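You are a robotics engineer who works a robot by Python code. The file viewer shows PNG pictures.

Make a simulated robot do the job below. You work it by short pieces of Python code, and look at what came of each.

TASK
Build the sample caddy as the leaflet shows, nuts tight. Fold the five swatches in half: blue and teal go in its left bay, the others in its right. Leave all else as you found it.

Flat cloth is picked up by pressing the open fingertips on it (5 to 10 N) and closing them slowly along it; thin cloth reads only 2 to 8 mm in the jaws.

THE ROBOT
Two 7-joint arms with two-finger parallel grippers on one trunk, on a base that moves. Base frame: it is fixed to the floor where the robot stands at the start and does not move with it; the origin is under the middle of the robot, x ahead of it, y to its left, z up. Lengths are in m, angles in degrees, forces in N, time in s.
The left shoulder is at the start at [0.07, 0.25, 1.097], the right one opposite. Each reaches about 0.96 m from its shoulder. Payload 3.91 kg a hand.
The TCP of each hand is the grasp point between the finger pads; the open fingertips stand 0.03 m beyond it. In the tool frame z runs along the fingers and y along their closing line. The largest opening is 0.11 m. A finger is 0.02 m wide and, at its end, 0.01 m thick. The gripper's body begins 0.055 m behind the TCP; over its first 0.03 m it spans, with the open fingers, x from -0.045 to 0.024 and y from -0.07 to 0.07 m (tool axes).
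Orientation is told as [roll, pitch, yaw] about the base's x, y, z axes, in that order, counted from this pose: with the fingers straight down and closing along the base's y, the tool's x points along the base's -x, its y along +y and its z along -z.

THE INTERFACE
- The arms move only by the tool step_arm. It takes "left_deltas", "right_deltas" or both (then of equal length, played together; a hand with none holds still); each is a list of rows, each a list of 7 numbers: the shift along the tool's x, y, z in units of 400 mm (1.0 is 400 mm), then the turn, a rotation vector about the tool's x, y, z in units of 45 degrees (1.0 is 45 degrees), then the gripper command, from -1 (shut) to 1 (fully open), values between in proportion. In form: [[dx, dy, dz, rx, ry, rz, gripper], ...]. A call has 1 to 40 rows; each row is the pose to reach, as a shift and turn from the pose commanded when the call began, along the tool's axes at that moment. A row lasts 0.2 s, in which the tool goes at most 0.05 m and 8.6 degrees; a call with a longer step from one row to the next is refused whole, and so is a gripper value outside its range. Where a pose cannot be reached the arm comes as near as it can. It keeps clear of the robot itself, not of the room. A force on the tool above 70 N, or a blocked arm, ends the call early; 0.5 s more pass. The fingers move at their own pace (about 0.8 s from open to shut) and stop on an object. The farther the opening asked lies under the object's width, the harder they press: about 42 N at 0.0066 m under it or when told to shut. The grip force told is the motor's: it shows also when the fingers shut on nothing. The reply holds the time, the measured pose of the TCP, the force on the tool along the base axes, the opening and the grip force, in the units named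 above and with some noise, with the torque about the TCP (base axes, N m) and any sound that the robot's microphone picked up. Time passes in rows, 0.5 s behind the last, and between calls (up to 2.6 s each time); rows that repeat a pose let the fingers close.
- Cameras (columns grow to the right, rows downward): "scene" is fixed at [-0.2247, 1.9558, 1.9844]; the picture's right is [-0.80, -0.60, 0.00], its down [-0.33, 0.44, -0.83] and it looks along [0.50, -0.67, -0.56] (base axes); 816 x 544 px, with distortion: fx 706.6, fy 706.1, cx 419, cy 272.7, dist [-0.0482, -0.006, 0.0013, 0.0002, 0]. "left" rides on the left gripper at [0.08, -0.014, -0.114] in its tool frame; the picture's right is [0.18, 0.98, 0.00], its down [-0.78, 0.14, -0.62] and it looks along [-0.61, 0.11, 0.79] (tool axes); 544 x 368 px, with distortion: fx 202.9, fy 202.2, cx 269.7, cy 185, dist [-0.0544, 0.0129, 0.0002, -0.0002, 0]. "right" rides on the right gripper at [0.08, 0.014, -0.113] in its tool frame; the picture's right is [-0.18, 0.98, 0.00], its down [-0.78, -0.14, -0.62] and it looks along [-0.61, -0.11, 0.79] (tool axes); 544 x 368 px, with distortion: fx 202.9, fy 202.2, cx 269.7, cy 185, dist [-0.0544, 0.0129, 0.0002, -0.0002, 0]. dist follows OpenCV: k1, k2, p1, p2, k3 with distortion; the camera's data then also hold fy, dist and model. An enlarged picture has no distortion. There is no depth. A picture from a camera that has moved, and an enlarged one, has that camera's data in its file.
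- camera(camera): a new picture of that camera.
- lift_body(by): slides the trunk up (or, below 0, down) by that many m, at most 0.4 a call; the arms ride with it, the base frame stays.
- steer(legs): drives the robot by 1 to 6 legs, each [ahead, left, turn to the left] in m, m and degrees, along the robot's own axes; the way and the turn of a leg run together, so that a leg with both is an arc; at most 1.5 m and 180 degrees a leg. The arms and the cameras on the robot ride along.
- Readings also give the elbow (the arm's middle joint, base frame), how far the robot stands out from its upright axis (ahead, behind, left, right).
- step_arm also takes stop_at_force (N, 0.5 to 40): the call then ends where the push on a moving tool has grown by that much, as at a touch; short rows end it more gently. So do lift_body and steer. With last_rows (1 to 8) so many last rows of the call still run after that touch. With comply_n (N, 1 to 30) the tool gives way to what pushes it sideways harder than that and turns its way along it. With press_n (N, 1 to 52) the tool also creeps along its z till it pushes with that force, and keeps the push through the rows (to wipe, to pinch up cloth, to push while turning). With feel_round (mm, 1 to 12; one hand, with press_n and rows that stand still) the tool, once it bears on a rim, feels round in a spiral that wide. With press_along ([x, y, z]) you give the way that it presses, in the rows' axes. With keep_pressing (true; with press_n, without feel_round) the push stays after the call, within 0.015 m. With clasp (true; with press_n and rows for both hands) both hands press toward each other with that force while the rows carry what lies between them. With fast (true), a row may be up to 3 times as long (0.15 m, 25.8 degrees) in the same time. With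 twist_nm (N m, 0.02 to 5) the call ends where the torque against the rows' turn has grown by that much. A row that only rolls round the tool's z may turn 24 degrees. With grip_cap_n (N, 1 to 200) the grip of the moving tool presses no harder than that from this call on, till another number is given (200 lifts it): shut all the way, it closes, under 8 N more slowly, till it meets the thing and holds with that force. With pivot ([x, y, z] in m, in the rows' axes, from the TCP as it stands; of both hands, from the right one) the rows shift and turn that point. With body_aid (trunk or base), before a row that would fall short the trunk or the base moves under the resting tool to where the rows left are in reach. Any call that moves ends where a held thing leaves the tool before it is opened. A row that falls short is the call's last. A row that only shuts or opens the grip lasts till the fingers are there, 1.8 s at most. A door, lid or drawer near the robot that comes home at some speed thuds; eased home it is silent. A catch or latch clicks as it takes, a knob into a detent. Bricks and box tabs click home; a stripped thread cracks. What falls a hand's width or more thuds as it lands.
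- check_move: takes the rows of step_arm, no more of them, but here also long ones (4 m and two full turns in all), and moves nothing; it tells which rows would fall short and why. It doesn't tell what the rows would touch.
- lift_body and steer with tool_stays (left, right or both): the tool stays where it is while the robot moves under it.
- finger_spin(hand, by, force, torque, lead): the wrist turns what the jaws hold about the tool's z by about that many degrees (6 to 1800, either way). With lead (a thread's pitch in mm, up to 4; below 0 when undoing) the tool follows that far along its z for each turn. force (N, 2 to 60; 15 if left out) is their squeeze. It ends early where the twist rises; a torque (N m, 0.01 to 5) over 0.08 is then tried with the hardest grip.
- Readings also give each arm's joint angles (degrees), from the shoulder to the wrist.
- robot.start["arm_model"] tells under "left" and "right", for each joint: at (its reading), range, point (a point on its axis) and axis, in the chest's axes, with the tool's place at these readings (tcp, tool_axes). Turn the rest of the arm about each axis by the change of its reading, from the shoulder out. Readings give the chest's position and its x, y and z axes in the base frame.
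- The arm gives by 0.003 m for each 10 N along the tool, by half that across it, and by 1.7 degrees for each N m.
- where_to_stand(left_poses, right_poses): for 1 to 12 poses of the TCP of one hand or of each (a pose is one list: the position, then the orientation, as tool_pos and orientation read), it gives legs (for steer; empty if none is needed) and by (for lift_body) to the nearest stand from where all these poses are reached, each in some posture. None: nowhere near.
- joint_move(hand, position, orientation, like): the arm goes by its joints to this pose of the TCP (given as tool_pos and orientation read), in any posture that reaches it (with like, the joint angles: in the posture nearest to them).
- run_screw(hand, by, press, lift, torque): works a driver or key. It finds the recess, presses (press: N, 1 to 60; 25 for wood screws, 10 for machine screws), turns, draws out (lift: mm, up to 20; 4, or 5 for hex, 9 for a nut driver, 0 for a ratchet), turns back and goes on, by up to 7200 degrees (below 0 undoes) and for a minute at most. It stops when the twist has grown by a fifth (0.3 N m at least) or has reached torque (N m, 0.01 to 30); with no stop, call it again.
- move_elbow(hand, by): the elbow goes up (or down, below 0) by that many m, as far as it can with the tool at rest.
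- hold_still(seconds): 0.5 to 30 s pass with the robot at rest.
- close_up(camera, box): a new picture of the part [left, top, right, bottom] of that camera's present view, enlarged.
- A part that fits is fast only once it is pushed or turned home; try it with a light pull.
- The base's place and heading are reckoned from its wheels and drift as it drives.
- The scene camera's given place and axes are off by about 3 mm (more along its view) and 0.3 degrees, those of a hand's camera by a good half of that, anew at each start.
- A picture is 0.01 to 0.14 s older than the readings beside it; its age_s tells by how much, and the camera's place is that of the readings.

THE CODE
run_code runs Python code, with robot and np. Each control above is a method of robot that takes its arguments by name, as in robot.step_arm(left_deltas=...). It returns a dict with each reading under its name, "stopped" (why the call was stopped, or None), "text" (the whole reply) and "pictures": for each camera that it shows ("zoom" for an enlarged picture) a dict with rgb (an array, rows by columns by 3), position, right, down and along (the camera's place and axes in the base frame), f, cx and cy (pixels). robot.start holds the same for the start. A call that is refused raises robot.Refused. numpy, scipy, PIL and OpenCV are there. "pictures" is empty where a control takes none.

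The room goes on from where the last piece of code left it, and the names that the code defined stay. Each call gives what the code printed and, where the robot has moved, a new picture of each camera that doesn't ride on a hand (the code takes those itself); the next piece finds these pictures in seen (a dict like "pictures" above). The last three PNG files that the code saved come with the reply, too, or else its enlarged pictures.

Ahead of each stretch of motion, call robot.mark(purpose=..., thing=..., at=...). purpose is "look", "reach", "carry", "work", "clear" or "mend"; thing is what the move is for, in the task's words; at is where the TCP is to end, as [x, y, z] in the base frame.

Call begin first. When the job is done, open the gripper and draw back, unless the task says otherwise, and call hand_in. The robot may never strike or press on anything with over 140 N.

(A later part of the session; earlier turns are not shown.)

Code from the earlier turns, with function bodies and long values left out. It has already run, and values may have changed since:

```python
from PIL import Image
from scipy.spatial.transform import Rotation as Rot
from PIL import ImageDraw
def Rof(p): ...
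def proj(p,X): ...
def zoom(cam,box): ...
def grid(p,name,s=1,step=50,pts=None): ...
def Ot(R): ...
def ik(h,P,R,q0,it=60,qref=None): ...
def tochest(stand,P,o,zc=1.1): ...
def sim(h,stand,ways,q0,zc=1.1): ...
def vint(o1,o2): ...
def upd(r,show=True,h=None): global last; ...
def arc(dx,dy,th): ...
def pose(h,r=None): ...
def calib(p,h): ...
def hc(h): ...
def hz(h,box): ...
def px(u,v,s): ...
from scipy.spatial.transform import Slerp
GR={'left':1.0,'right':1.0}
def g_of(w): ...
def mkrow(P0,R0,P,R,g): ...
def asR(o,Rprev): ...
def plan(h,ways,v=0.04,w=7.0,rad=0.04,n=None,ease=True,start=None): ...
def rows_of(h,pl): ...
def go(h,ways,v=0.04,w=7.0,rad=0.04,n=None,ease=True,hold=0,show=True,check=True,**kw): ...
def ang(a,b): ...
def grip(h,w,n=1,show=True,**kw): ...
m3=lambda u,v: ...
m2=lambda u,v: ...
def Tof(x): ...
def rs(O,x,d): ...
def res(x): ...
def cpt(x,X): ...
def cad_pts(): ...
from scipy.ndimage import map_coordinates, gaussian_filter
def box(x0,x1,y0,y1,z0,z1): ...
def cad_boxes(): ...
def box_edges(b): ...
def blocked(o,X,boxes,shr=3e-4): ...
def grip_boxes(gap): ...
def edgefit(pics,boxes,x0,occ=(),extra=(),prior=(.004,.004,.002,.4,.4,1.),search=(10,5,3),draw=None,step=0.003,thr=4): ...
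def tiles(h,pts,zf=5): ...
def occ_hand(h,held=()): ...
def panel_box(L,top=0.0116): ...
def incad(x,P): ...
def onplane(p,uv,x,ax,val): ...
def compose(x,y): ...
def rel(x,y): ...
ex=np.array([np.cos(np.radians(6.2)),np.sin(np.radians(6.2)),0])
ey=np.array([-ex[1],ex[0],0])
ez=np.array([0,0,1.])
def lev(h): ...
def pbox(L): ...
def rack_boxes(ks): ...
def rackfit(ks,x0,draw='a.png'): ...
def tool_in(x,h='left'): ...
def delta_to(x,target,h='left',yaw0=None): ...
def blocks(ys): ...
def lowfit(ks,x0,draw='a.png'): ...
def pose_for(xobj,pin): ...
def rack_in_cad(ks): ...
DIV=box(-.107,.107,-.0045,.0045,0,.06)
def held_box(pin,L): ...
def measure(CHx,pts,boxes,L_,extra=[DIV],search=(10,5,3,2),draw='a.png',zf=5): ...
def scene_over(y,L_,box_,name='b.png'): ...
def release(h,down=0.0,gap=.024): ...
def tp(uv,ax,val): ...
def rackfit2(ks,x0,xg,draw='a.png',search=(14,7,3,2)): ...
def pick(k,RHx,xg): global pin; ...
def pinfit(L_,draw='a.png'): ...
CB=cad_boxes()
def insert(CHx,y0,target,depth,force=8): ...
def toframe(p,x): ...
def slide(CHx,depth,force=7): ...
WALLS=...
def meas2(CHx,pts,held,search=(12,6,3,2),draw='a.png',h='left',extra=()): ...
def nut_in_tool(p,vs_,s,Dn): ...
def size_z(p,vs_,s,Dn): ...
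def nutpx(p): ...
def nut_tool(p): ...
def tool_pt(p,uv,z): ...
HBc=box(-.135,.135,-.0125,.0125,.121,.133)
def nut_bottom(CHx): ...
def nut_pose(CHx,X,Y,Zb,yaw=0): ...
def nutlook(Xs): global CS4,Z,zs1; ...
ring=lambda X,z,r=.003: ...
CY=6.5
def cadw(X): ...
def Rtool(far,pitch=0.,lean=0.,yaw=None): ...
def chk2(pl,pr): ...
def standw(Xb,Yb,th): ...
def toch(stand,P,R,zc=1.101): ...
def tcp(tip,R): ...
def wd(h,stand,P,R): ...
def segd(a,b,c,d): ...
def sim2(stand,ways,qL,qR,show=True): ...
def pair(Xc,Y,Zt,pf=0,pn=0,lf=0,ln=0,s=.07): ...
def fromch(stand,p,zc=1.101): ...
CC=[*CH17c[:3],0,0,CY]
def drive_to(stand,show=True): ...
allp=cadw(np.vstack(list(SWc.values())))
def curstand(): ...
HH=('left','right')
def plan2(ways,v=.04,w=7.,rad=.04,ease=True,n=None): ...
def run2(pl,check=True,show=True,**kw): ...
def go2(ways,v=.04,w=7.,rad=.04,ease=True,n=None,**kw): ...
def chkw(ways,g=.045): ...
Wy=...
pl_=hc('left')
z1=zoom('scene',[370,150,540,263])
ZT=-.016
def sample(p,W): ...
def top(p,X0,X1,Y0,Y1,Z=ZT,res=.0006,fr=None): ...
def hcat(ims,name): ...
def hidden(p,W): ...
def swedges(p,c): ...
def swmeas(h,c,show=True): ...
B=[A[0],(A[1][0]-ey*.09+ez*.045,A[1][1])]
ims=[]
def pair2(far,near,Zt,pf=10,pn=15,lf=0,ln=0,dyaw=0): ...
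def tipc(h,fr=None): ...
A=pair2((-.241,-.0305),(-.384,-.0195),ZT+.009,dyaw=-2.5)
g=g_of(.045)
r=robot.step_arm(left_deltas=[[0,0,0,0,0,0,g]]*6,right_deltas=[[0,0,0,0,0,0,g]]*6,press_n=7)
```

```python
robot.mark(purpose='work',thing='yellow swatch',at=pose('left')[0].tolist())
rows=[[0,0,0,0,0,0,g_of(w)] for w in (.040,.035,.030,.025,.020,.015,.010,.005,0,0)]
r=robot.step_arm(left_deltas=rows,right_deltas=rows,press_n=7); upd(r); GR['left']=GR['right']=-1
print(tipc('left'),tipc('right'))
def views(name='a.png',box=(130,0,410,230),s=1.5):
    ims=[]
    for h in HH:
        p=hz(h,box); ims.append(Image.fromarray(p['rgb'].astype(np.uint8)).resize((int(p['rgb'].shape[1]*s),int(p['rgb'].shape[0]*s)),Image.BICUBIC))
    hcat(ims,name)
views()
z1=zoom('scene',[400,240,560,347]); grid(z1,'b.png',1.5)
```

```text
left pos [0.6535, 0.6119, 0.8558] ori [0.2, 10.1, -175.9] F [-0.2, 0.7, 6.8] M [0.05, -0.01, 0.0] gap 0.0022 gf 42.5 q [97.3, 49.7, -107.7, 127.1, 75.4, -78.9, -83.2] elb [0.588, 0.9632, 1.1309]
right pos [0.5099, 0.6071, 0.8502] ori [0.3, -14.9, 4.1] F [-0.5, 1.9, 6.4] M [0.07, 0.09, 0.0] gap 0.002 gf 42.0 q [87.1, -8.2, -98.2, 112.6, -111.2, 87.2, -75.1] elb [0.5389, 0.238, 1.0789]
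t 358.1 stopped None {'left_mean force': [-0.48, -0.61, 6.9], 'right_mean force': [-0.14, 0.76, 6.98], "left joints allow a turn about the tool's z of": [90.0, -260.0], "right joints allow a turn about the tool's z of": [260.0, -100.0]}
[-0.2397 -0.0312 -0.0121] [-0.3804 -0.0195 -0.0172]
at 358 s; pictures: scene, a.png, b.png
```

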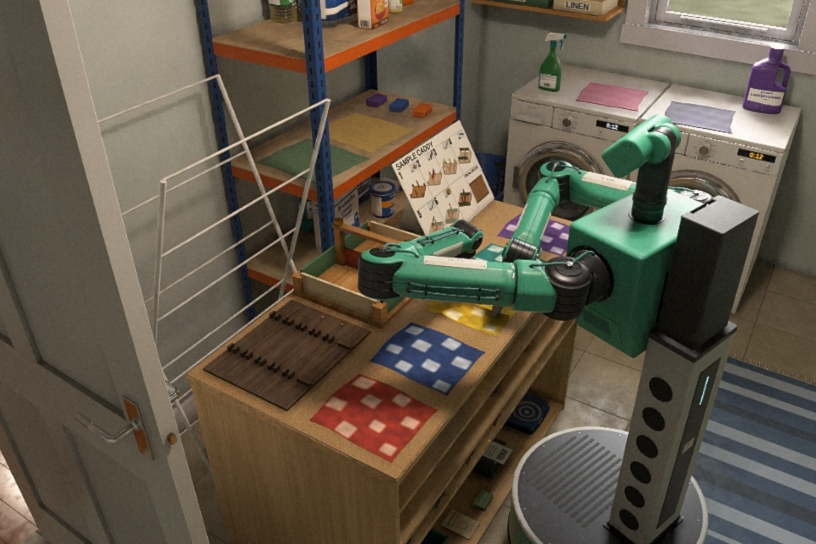

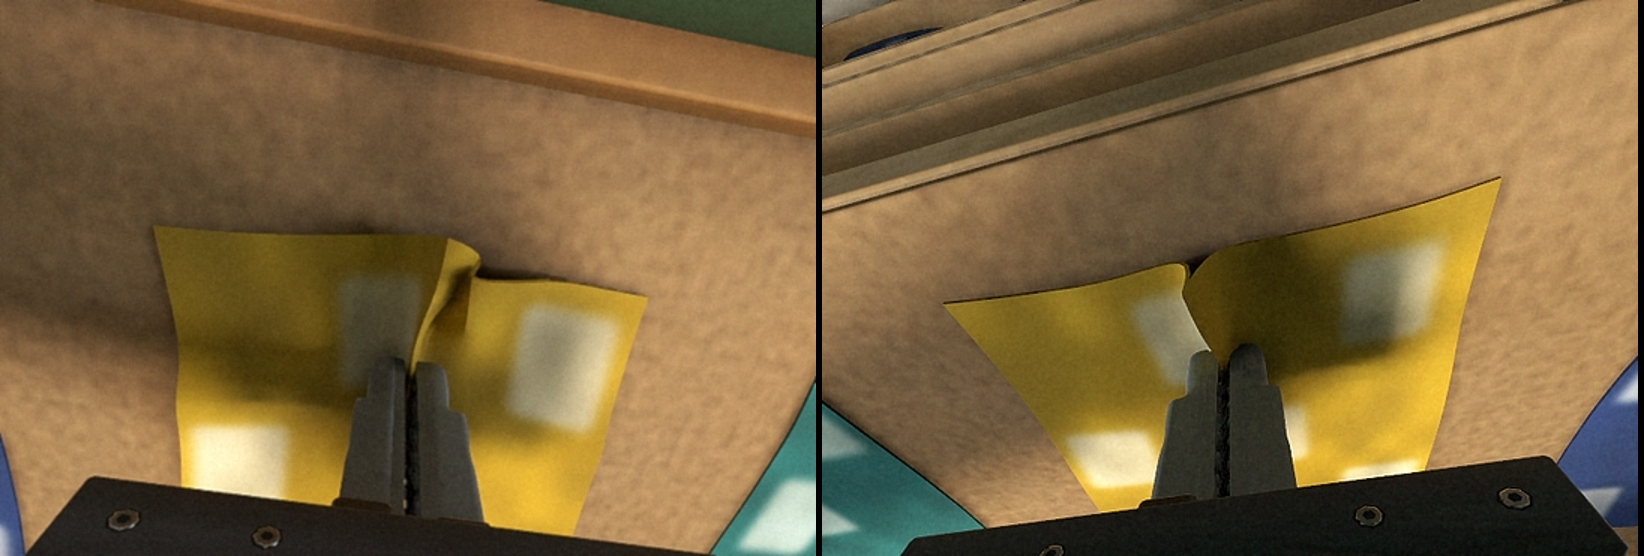

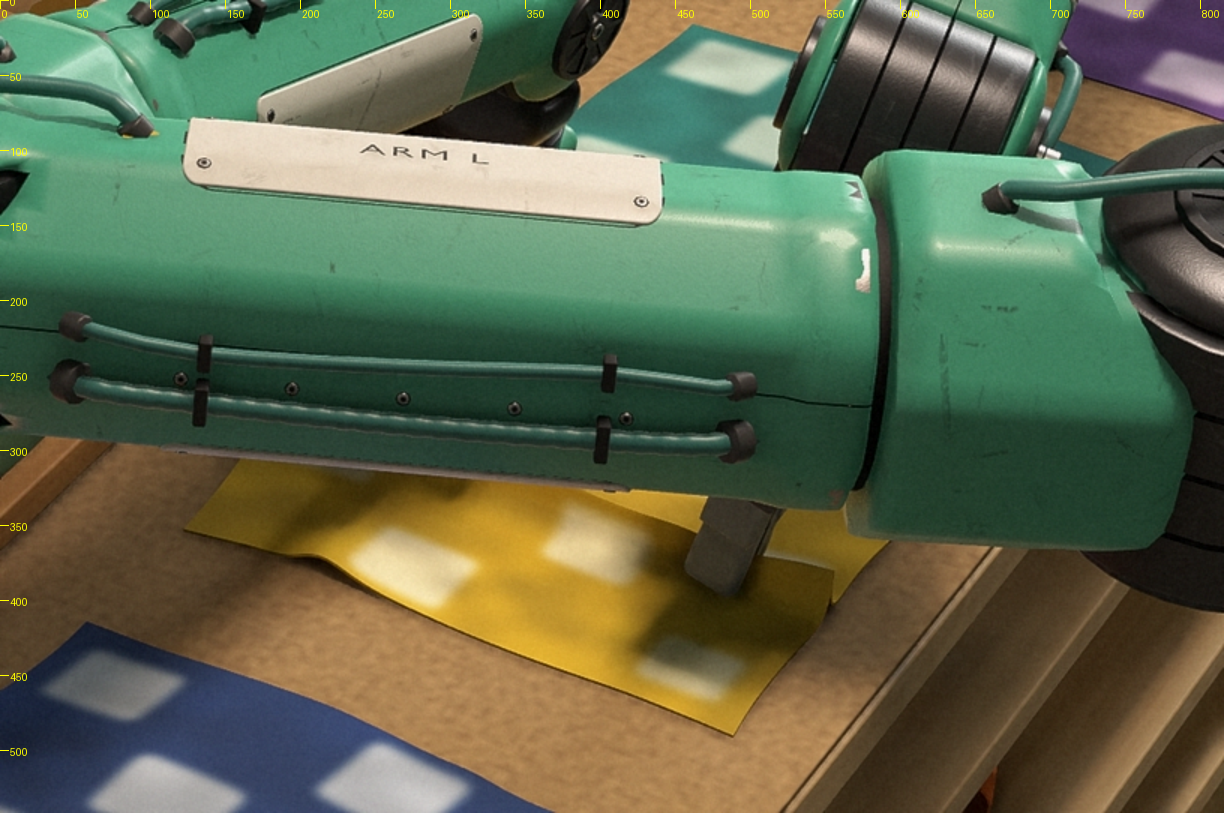

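```python
ims=[top(hc(h),-.47,-.15,-.17,.12) for h in HH]; hcat(ims,'c.png')
tl,tr=tipc('left'),tipc('right'); SEP=np.linalg.norm((tl-tr)[:2]); print(SEP)
A=pair2(tl[:2],tr[:2],(tl[2]+.08,tr[2]+.08),dyaw=-2.5)
B=pair2((-.31+SEP/2,-.05),(-.31-SEP/2,-.05),(.165,.160))
robot.mark(purpose='carry',thing='yellow swatch',at=B[0][0].tolist())
go2([(A,None,.02),(B,None,.03)],rad=.04)
views()
z1=zoom('scene',[400,200,560,347]); grid(z1,'b.png',1.5)
```

```text
0.14123950676120842
left pos [0.6559, 0.5922, 1.0299] ori [-0.3, 9.8, -173.4] F [-2.6, -0.4, -0.4] M [0.02, 0.01, 0.0] gap 0.0022 gf 42.2 q [113.6, 46.4, -96.3, 122.8, 98.9, -92.1, -84.6] elb [0.5789, 0.9471, 1.215]
right pos [0.5134, 0.5773, 1.0251] ori [-0.4, -15.1, 6.5] F [2.7, 0.3, 0.0] M [0.03, 0.0, 0.0] gap 0.002 gf 42.4 q [100.0, -3.3, -78.6, 114.9, -92.4, 98.1, -81.8] elb [0.53, 0.2049, 1.1729]
t 360.4 stopped None {"left joints allow a turn about the tool's z of": [80.0, -260.0], "right joints allow a turn about the tool's z of": [250.0, -80.0]}
at 361 s; pictures: scene, c.png, a.png, b.png
```

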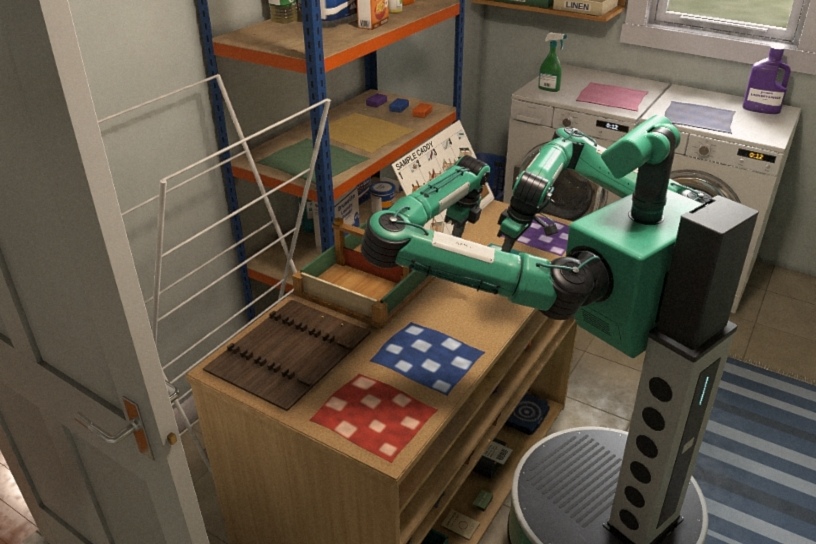

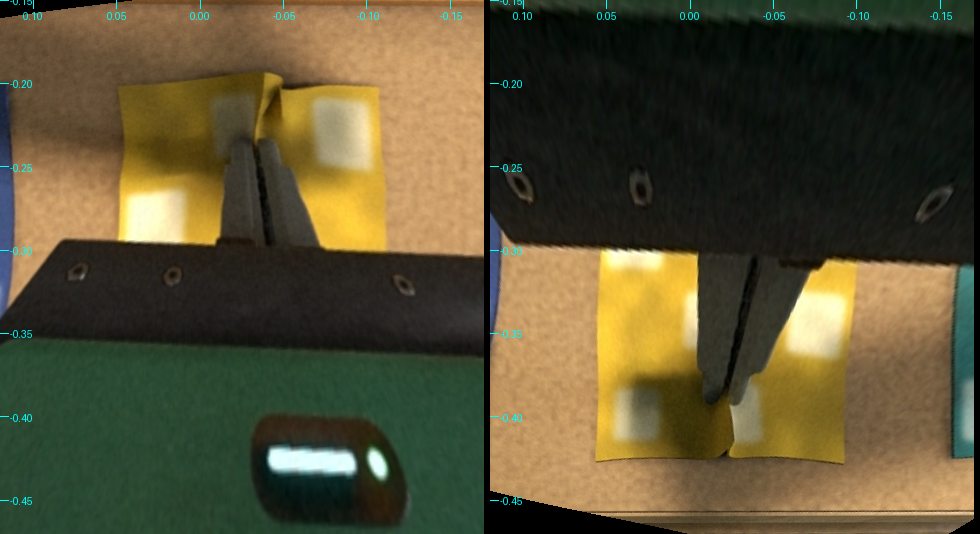

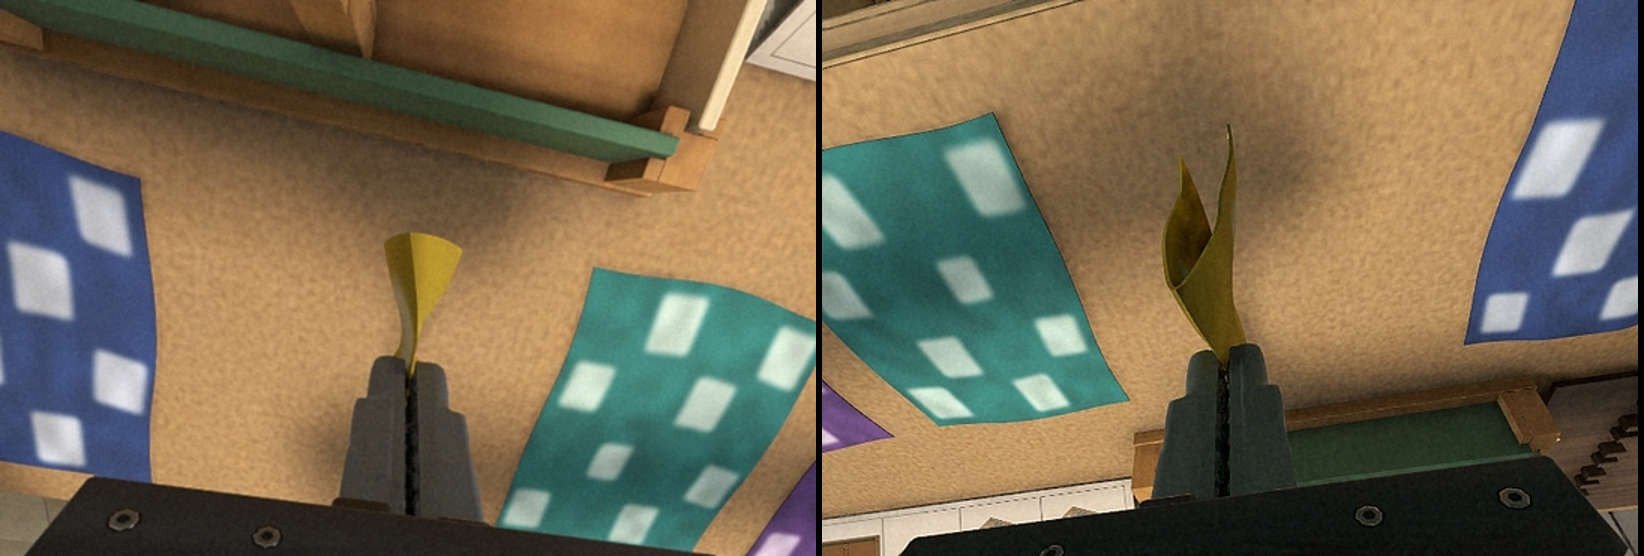

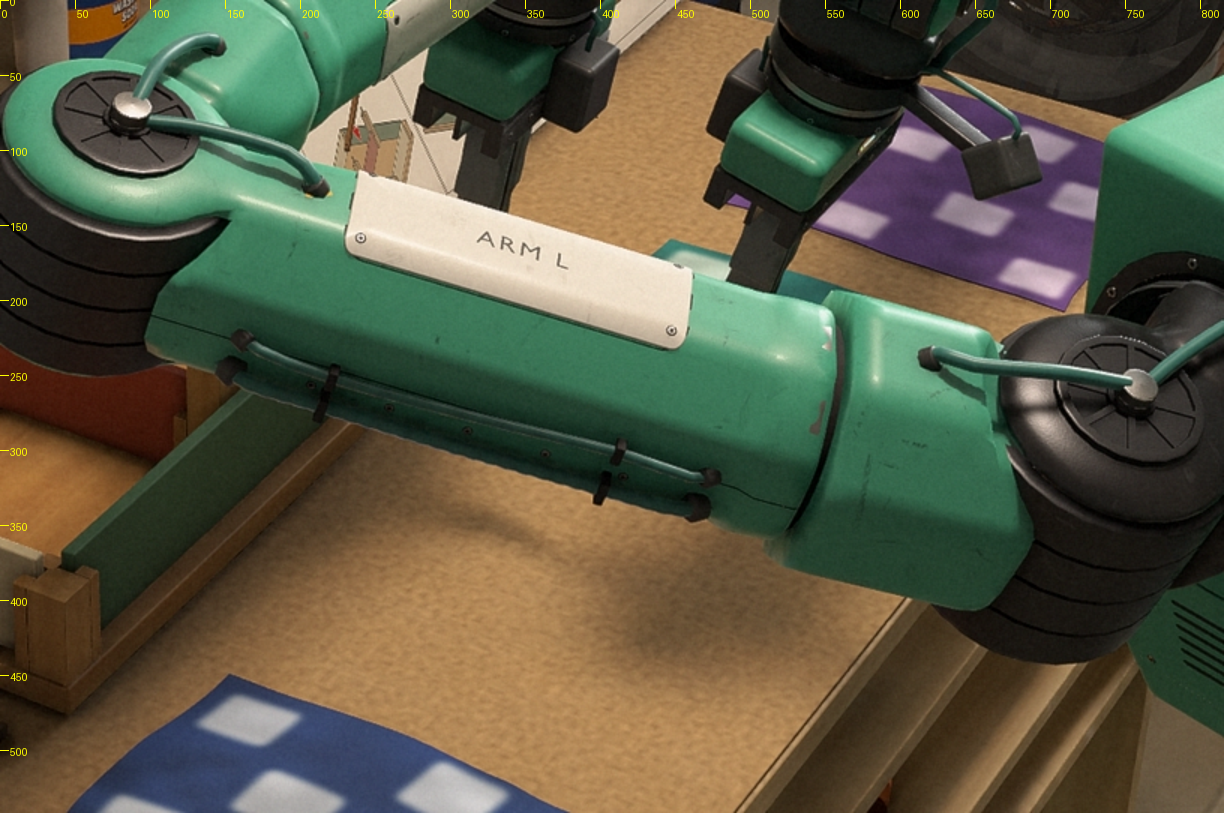

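```python
SEP=.137
B=pair2((SEP/2,-.055),(-SEP/2,-.055),(.160,.155),10,18,0,-10)
robot.mark(purpose='carry',thing='yellow swatch',at=tcp([SEP/2,-.13,.01],Rtool(1,10)).tolist())
go2([(B,None)],v=.035)
def cadfit(h,x0,pts,draw=None,search=(14,7,3,2)):
    T=tiles(h,cpt(x0,pts),zf=4); P,R=pose(h)
    occ=occ_hand('left')+occ_hand('right')
    return edgefit(T,CB+WALLS+[DIV,HBc],x0,occ=occ,prior=(.006,.006,.004,.5,.5,1),search=search,draw=draw)
CL=cadfit('left',np.array(CC),[[.12,-.15,.03],[.12,0,.1],[-.12,-.15,.03],[.1,.15,.03]],'a.png')
CR=cadfit('right',np.array(CC),[[-.12,-.15,.03],[-.12,0,.1],[.12,-.15,.03],[-.1,.15,.03]],'b.png')
print(tipc('left',CL),tipc('right',CR)); print(tipc('left'),tipc('right'))
views('c.png',(60,0,480,250),1)
```

```text
left pos [0.9628, 0.6222, 1.0284] ori [0.0, 10.4, -173.5] F [-2.6, -0.4, 0.0] M [-0.01, -0.04, -0.01] gap 0.0022 gf 41.9 q [105.5, 31.8, -99.1, 63.0, 93.0, -88.2, -129.6] elb [0.63, 0.8511, 1.191]
right pos [0.8229, 0.6015, 1.0206] ori [10.2, -17.5, 3.1] F [1.9, 0.4, 0.3] M [-0.02, -0.01, 0.02] gap 0.002 gf 41.8 q [95.6, -10.9, -80.1, 59.9, -98.3, 81.0, -126.9] elb [0.5381, 0.258, 1.1421]
t 363.9 stopped None {"left joints allow a turn about the tool's z of": [30.0, -300.0], "right joints allow a turn about the tool's z of": [310.0, -40.0]}
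fit [ 0.8907  0.6701  0.8388 -1.1418  0.5141  6.4639] n 245 med 0.47
fit [ 0.8939  0.6712  0.8403 -0.0421 -0.0945  6.6608] n 149 med 0.34
[ 0.0702 -0.0589  0.1596] [-0.0691 -0.0564  0.1522]
[ 0.069  -0.0556  0.1605] [-0.0686 -0.0556  0.154 ]
at 365 s; pictures: scene, a.png, b.png, c.png
```

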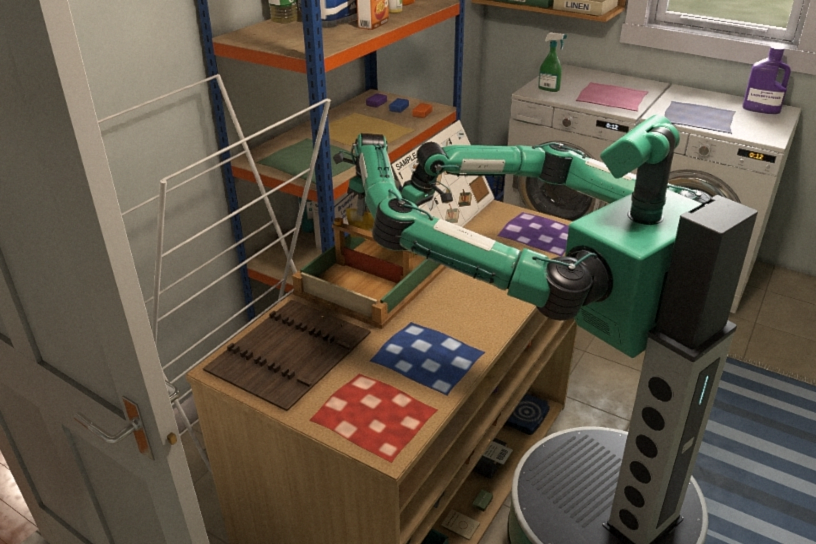

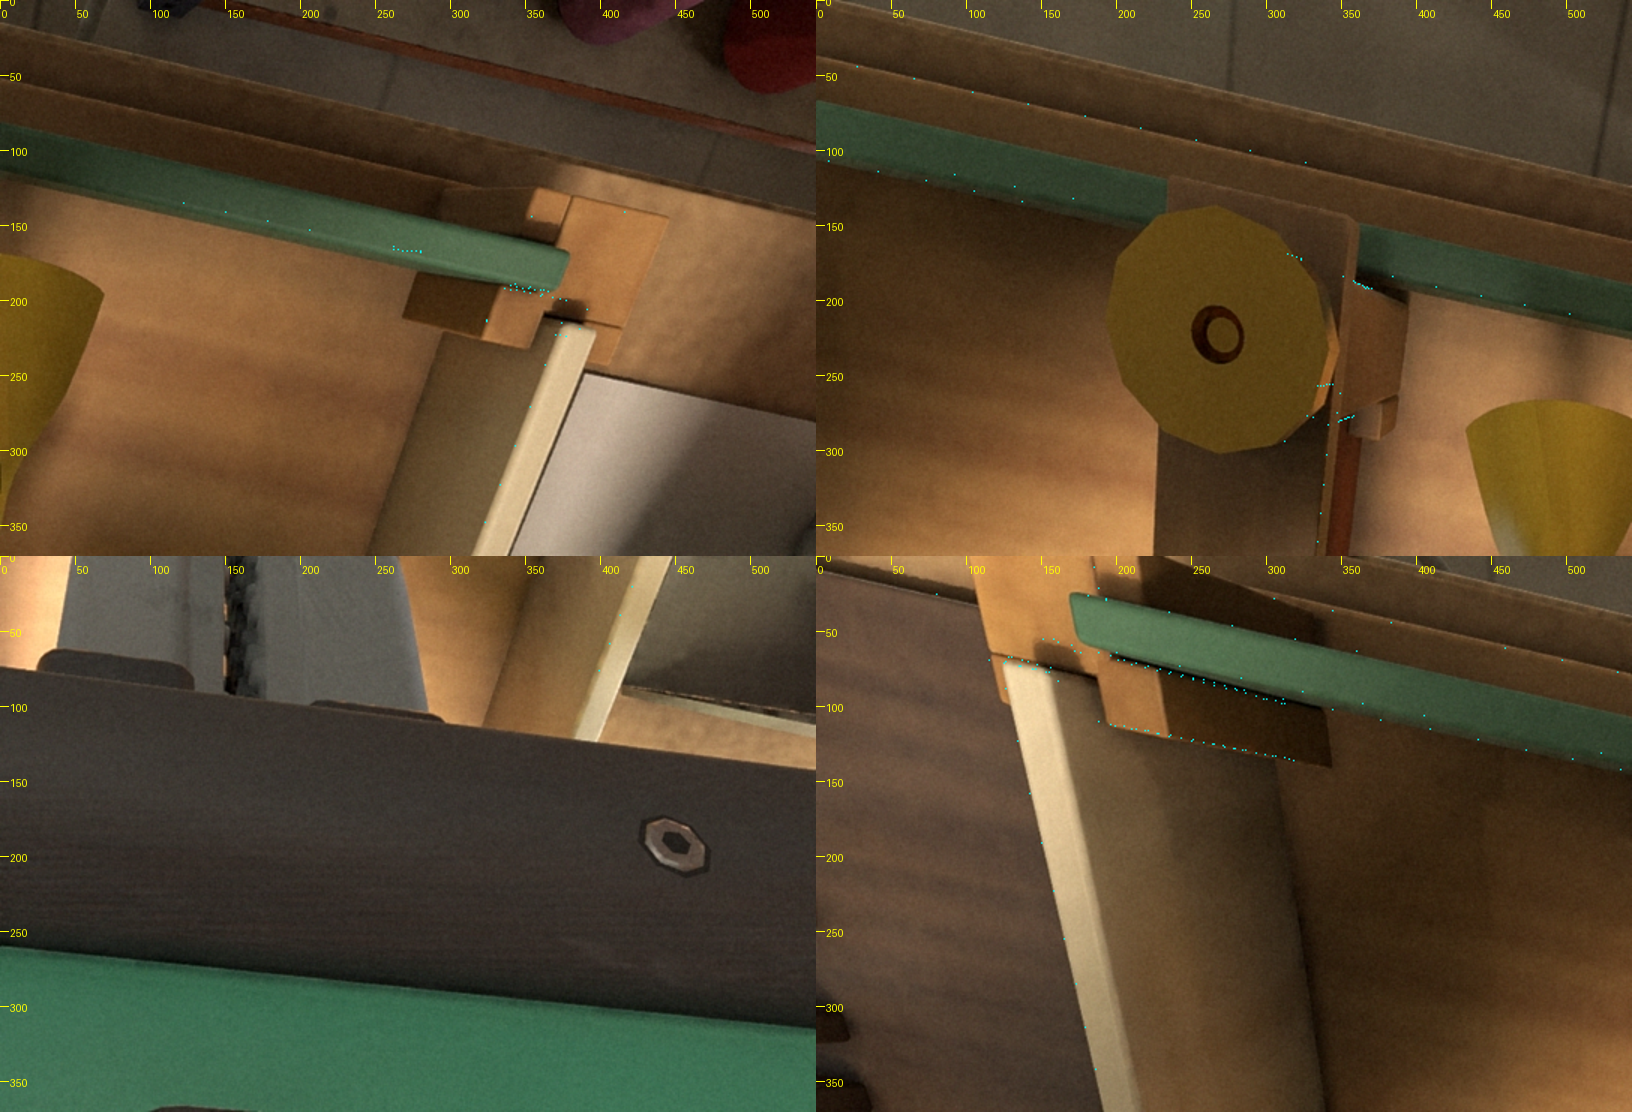

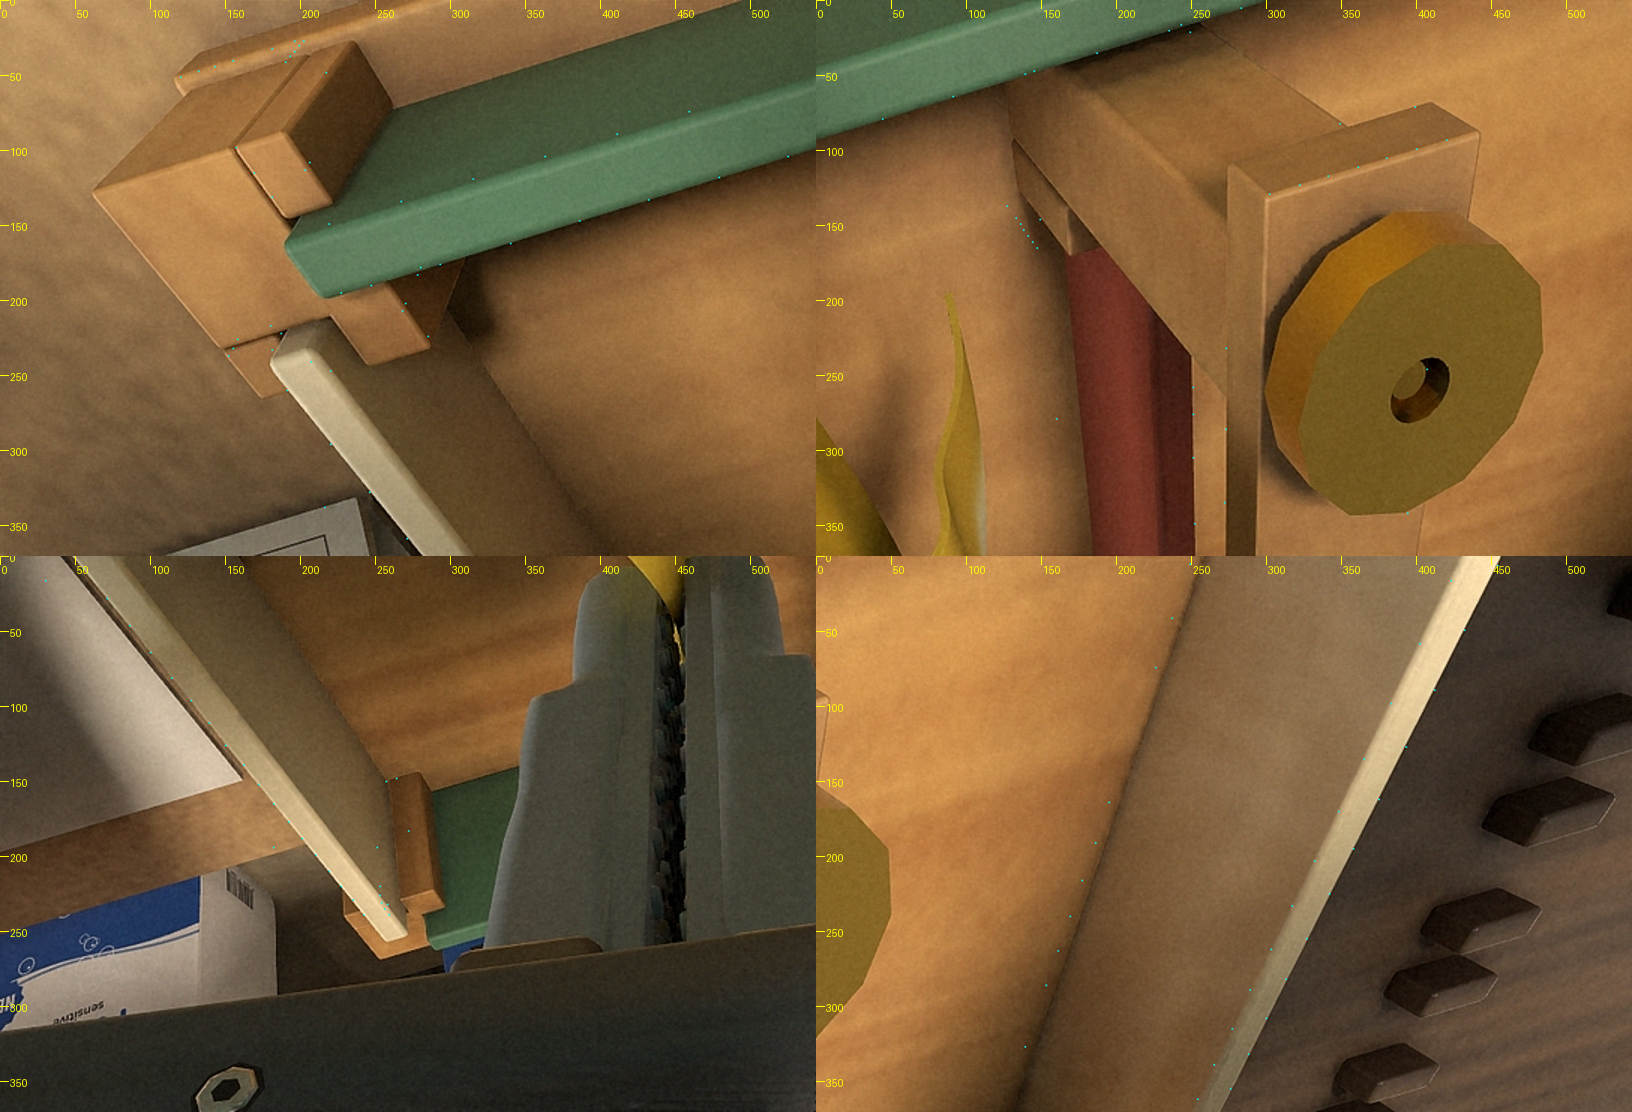

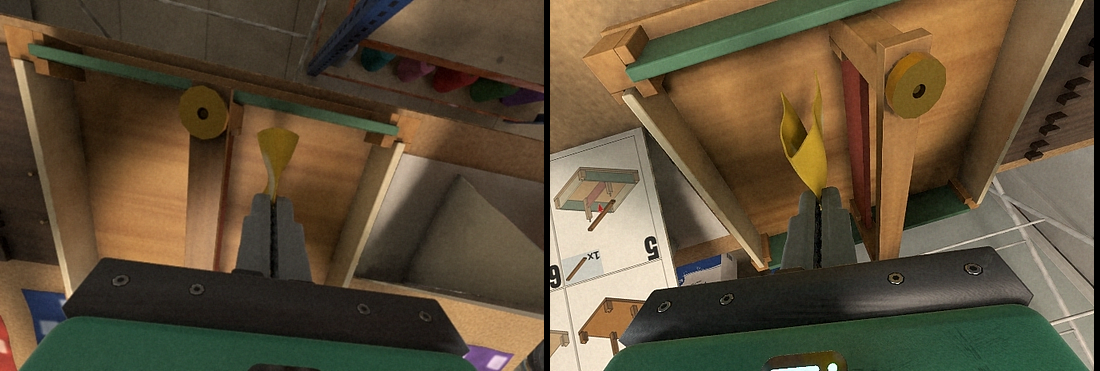

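```python
print(np.round(np.array(WALLS),4).tolist(),np.round(np.array(HBc),4).tolist(),np.round(np.array(DIV),4).tolist())
def boxpts(lo,hi,st=.004):
    ax=[np.linspace(l,h,max(2,int(np.ceil((h-l)/st))+1)) for l,h in zip(lo,hi)]; G=np.stack(np.meshgrid(*ax,indexing='ij'),-1).reshape(-1,3)
    return G[((G==lo)|(G==hi)).any(1)]
def handpts(h,gap):
    s=-1 if h=='left' else 1; B=[((-.02,-.057,-.076),(.02,.057,-.055)),((-.026,-.056,-.102),(.026,.056,-.075)),((-.046,-.02,-.102),(-.02,.02,-.056)),((-.035,-.035,-.155),(.035,.035,-.10)),((-.045,-.045,-.23),(.045,.045,-.155)),((.066,s*.015-.019,-.147),(.111,s*.015+.019,-.10))]
    for sg in(-1,1):
        a,b=sorted((sg*gap/2,sg*(gap/2+.010))); B.append(((-.01,a,0),(.01,b,.03)))
        a,b=sorted((sg*gap/2,sg*(gap/2+.016))); B.append(((-.011,a,-.055),(.011,b,0.004)))
    return np.vstack([boxpts(np.array(a),np.array(b),.006) for a,b in B])
OBS={'handle':HBc,'div':DIV,'nutN':((-.132,-.014,.133),(-.104,.014,.149)),'nutF':((.104,-.014,.133),(.132,.014,.149)),'leaflet':((-.075,-.63,-.016),(.14,-.208,.25))}
for i,b in enumerate(WALLS): OBS['wall%d'%i]=b
for i,b in enumerate(CB):
    if b[1][2]>.002: OBS['post%d'%i]=b
def clear(pl,fr=None,sub=2,show=True):
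    t,Rf=Tof(CC if fr is None else fr); res={}
    for h,p in zip(HH,pl):
        seq=[(*pose(h),GR[h])]+list(p)
        for i in range(len(seq)-1):
            for u in (np.arange(sub)+1)/sub:
                P=seq[i][0]*(1-u)+seq[i+1][0]*u; R=seq[i+1][1]; gp=(seq[i+1][2]+1)*.055
                Q=(handpts(h,max(gp,.002))@R.T+P-t)@Rf
                for k,(lo,hi) in OBS.items():
                    q=Q
                    if k=='leaflet': q=Q[Q[:,0]>-.08+.57*(Q[:,2]+.016)]
                    if len(q)==0: continue
                    d=np.linalg.norm(np.maximum(np.maximum(np.array(lo)-q,q-np.array(hi)),0),axis=1).min()
                    if d<res.get((h,k),(9,))[0]: res[h,k]=(round(d*1000,1)/1000,i)
    o=sorted(res.items(),key=lambda x:x[1][0])
    if show: print([(k[0][0],k[1],round(v[0]*1000),v[1]) for k,v in o[:7]])
    return o[0][1][0]
SEP=.133
def bp(Y,Z,ln,lf=0,Xc=0,dz=(.002,-.001)): return pair2((Xc+SEP/2,Y),(Xc-SEP/2,Y),(Z+dz[0],Z+dz[1]),10,17,lf,ln)
LAY=[(bp(-.047,.105,-12),None,.025),(bp(-.050,.080,-12),None,.012),(bp(-.075,.068,-12),None,.010),(bp(-.100,.042,-9),None,.010),(bp(-.122,.010,-6),None,.010)]
pl=plan2(LAY,rad=.012); print(len(pl[0])); clear(pl)
```

```text
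[[[-0.126, 0.1661, 0.0], [0.126, 0.1741, 0.06]], [[-0.126, -0.1741, 0.0], [0.126, -0.1661, 0.06]], [[0.1311, -0.161, 0.0], [0.1391, 0.161, 0.06]], [[-0.1391, -0.161, 0.0], [-0.1311, 0.161, 0.06]]] [[-0.135, -0.0125, 0.121], [0.135, 0.0125, 0.133]] [[-0.107, -0.0045, 0.0], [0.107, 0.0045, 0.06]]
17
[('r', 'nutN', 13, 5), ('l', 'handle', 16, 8), ('r', 'wall1', 19, 16), ('r', 'handle', 23, 2), ('l', 'wall1', 27, 16), ('l', 'leaflet', 29, 16), ('r', 'post5', 29, 16)]
at 365 s; pictures: none, as the robot has not moved
```

```python
run2(pl)
print(tipc('left'),tipc('right'))
views('a.png',(120,0,420,240),1.4)
```

```text
left pos [0.9676, 0.5553, 0.8802] ori [-0.1, 9.6, -173.3] F [-0.4, -0.3, 1.0] M [0.01, -0.06, -0.01] gap 0.0022 gf 42.5 q [93.7, 24.4, -101.6, 58.6, 89.2, -77.3, -125.0] elb [0.652, 0.7982, 1.1211]
right pos [0.8321, 0.5377, 0.8758] ori [6.7, -17.3, 4.7] F [0.3, 0.3, 0.2] M [-0.05, 0.03, 0.0] gap 0.002 gf 42.2 q [85.0, -3.9, -87.9, 65.5, -105.6, 73.3, -128.3] elb [0.536, 0.2092, 1.0669]
t 368.9 stopped None {"left joints allow a turn about the tool's z of": [40.0, -300.0], "right joints allow a turn about the tool's z of": [320.0, -40.0]}
[ 0.0658 -0.1226  0.0122] [-0.0669 -0.1216  0.0089]
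at 369 s; pictures: scene, a.png
```

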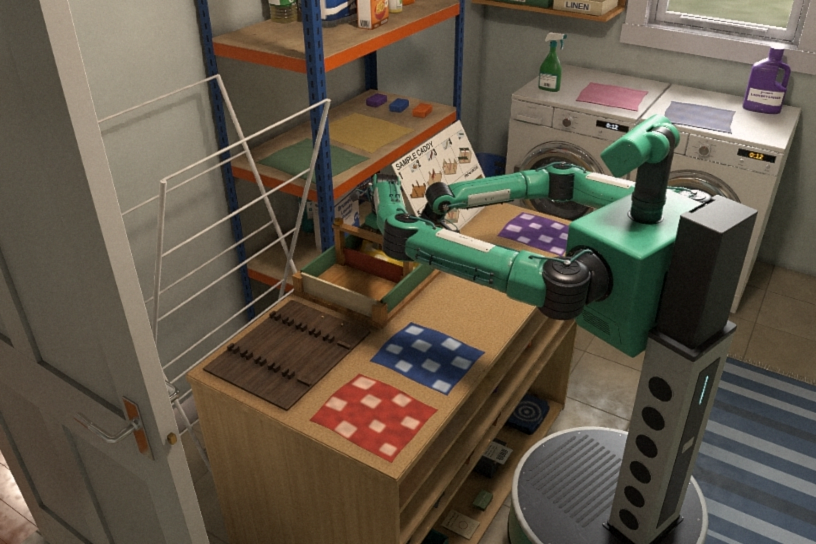

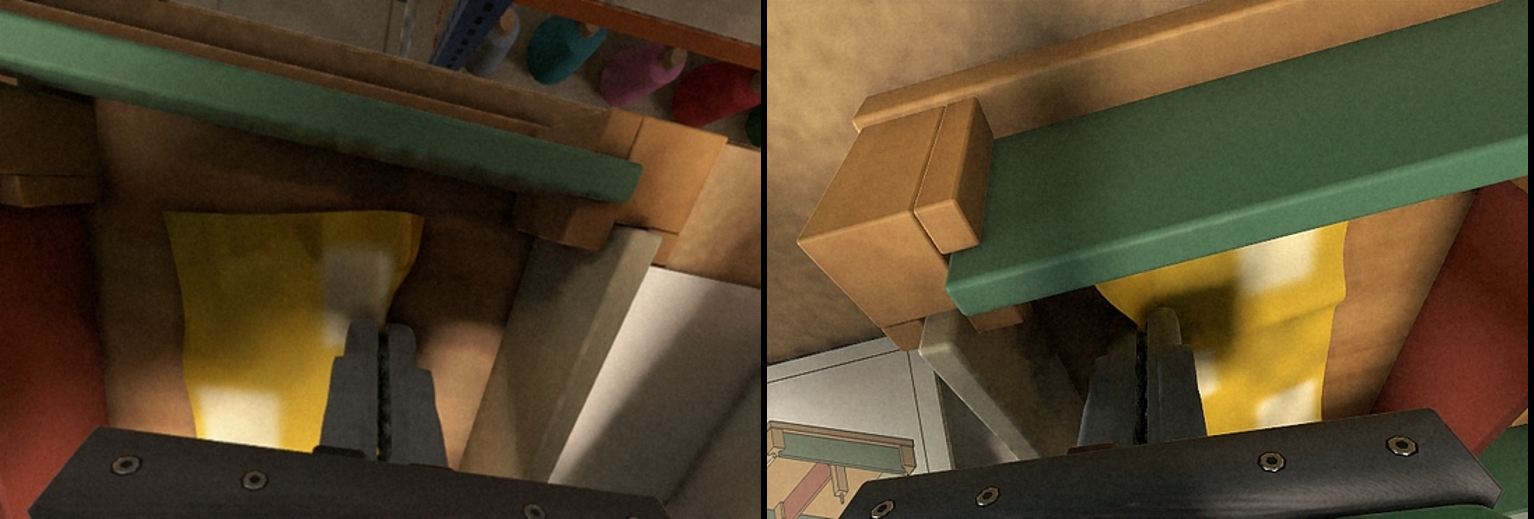

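```python
def bright(p,gam=.6):
    a=p['rgb'].astype(float); a=(a/np.percentile(a,99.5)).clip(0,1)**gam*255; return dict(p,rgb=a)
grid(bright(hz('left',[175,80,305,190])),'a.png',2.2)
grid(bright(hz('right',[235,85,365,200])),'b.png',2.2)
grid(bright(zoom('scene',[340,215,476,306])),'c.png',1.5)
```

```text
at 369 s; pictures: a.png, b.png, c.png
```

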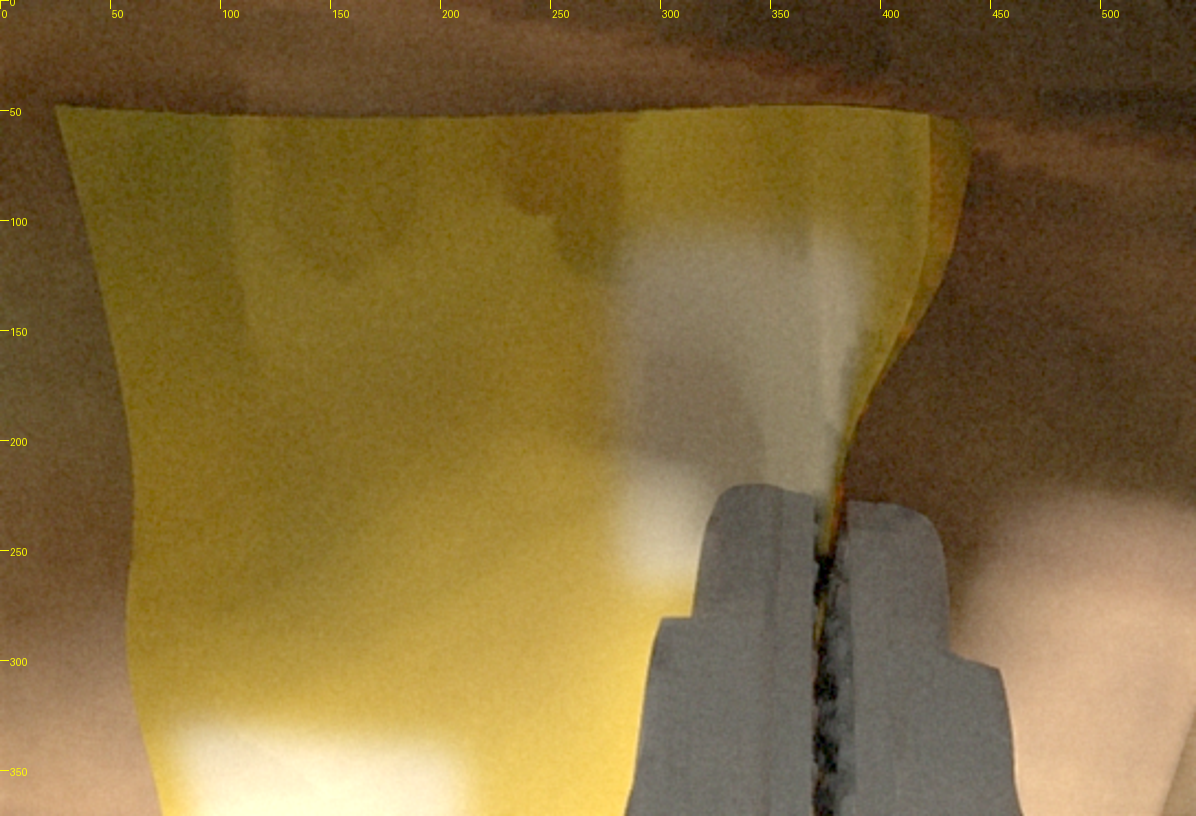

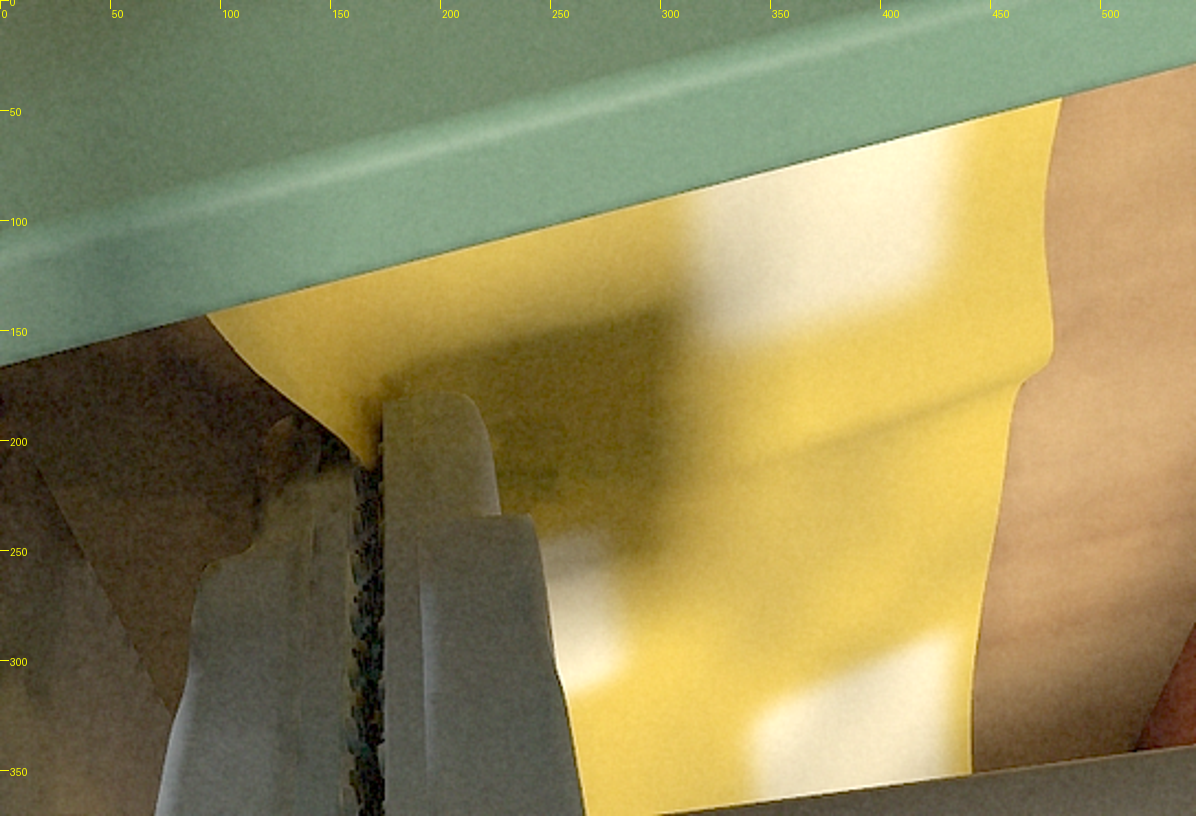

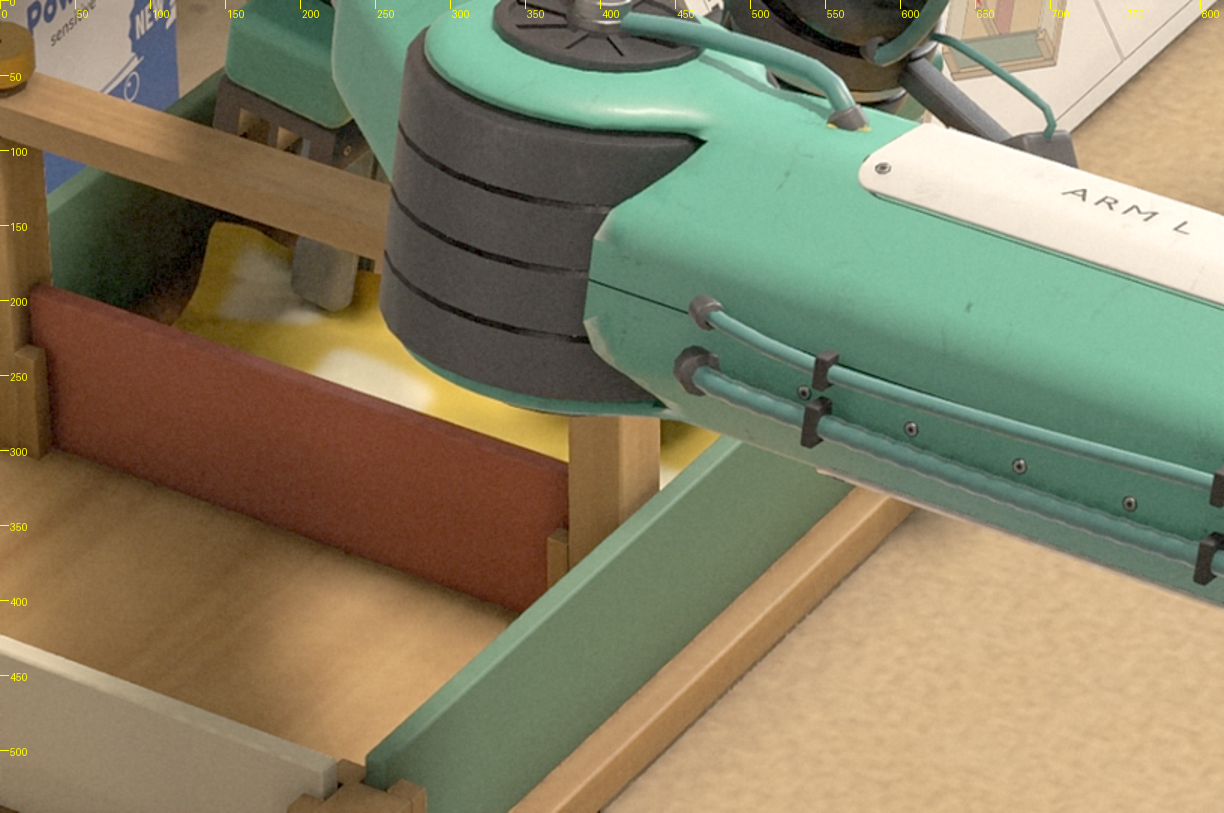

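```python
REL1=[(bp(-.127,.010,-3),.014,.01)]
REL2=[(bp(-.137,.018,0),None,.012),(bp(-.137,.045,0),None,.02),(bp(-.110,.15,0),.03,.035)]
p1=plan2(REL1,n=2); p1=[[(p[-1][0],p[-1][1],p[-1][2])]*2 for p in p1]
p2=plan2(REL1+REL2,rad=.01,ease=True)
p2=[[ (P,R,max(g,g_of(.014))) for P,R,g in p][1:] for p in p2]
pl=[a+b for a,b in zip(p1,p2)]
clear(pl); print(len(pl[0]),[np.round(incad(CC,P+R[:,2]*.03),3).tolist() for P,R,g in pl[0]])
robot.mark(purpose='clear',thing='yellow swatch',at=pl[0][-1][0].tolist())
run2(pl)
views('a.png',(120,0,420,240),1.4)
hcat([top(bright(hc(h)),-.15,.15,-.19,.02,Z=.002,res=.0004) for h in HH],'b.png')
```

```text
[('l', 'wall1', 6, 3), ('r', 'wall1', 6, 3), ('l', 'leaflet', 14, 3), ('r', 'post5', 27, 0), ('r', 'wall3', 30, 0), ('r', 'post4', 33, 0), ('r', 'post1', 36, 0)]
9 [[0.067, -0.127, 0.012], [0.067, -0.127, 0.012], [0.066, -0.135, 0.02], [0.066, -0.137, 0.035], [0.066, -0.134, 0.058], [0.067, -0.126, 0.089], [0.066, -0.118, 0.12], [0.066, -0.113, 0.141], [0.067, -0.11, 0.152]]
left pos [0.9664, 0.5689, 1.0198] ori [-0.2, 10.0, -174.1] F [-0.5, 0.1, 0.3] M [-0.01, -0.06, 0.0] gap 0.0311 gf 0.1 q [103.6, 25.2, -97.9, 57.9, 92.6, -88.4, -128.6] elb [0.6421, 0.8062, 1.185]
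right pos [0.8319, 0.5539, 1.0163] ori [-0.3, -16.6, 6.6] F [0.1, 0.0, 0.1] M [0.0, 0.01, 0.01] gap 0.031 gf 0.1 q [97.8, -9.4, -83.9, 59.4, -99.1, 86.5, -131.0] elb [0.536, 0.247, 1.155]
t 371.3 stopped None {"left joints allow a turn about the tool's z of": [40.0, -300.0], "right joints allow a turn about the tool's z of": [110.0, -30.0]}
at 371 s; pictures: scene, a.png, b.png
```

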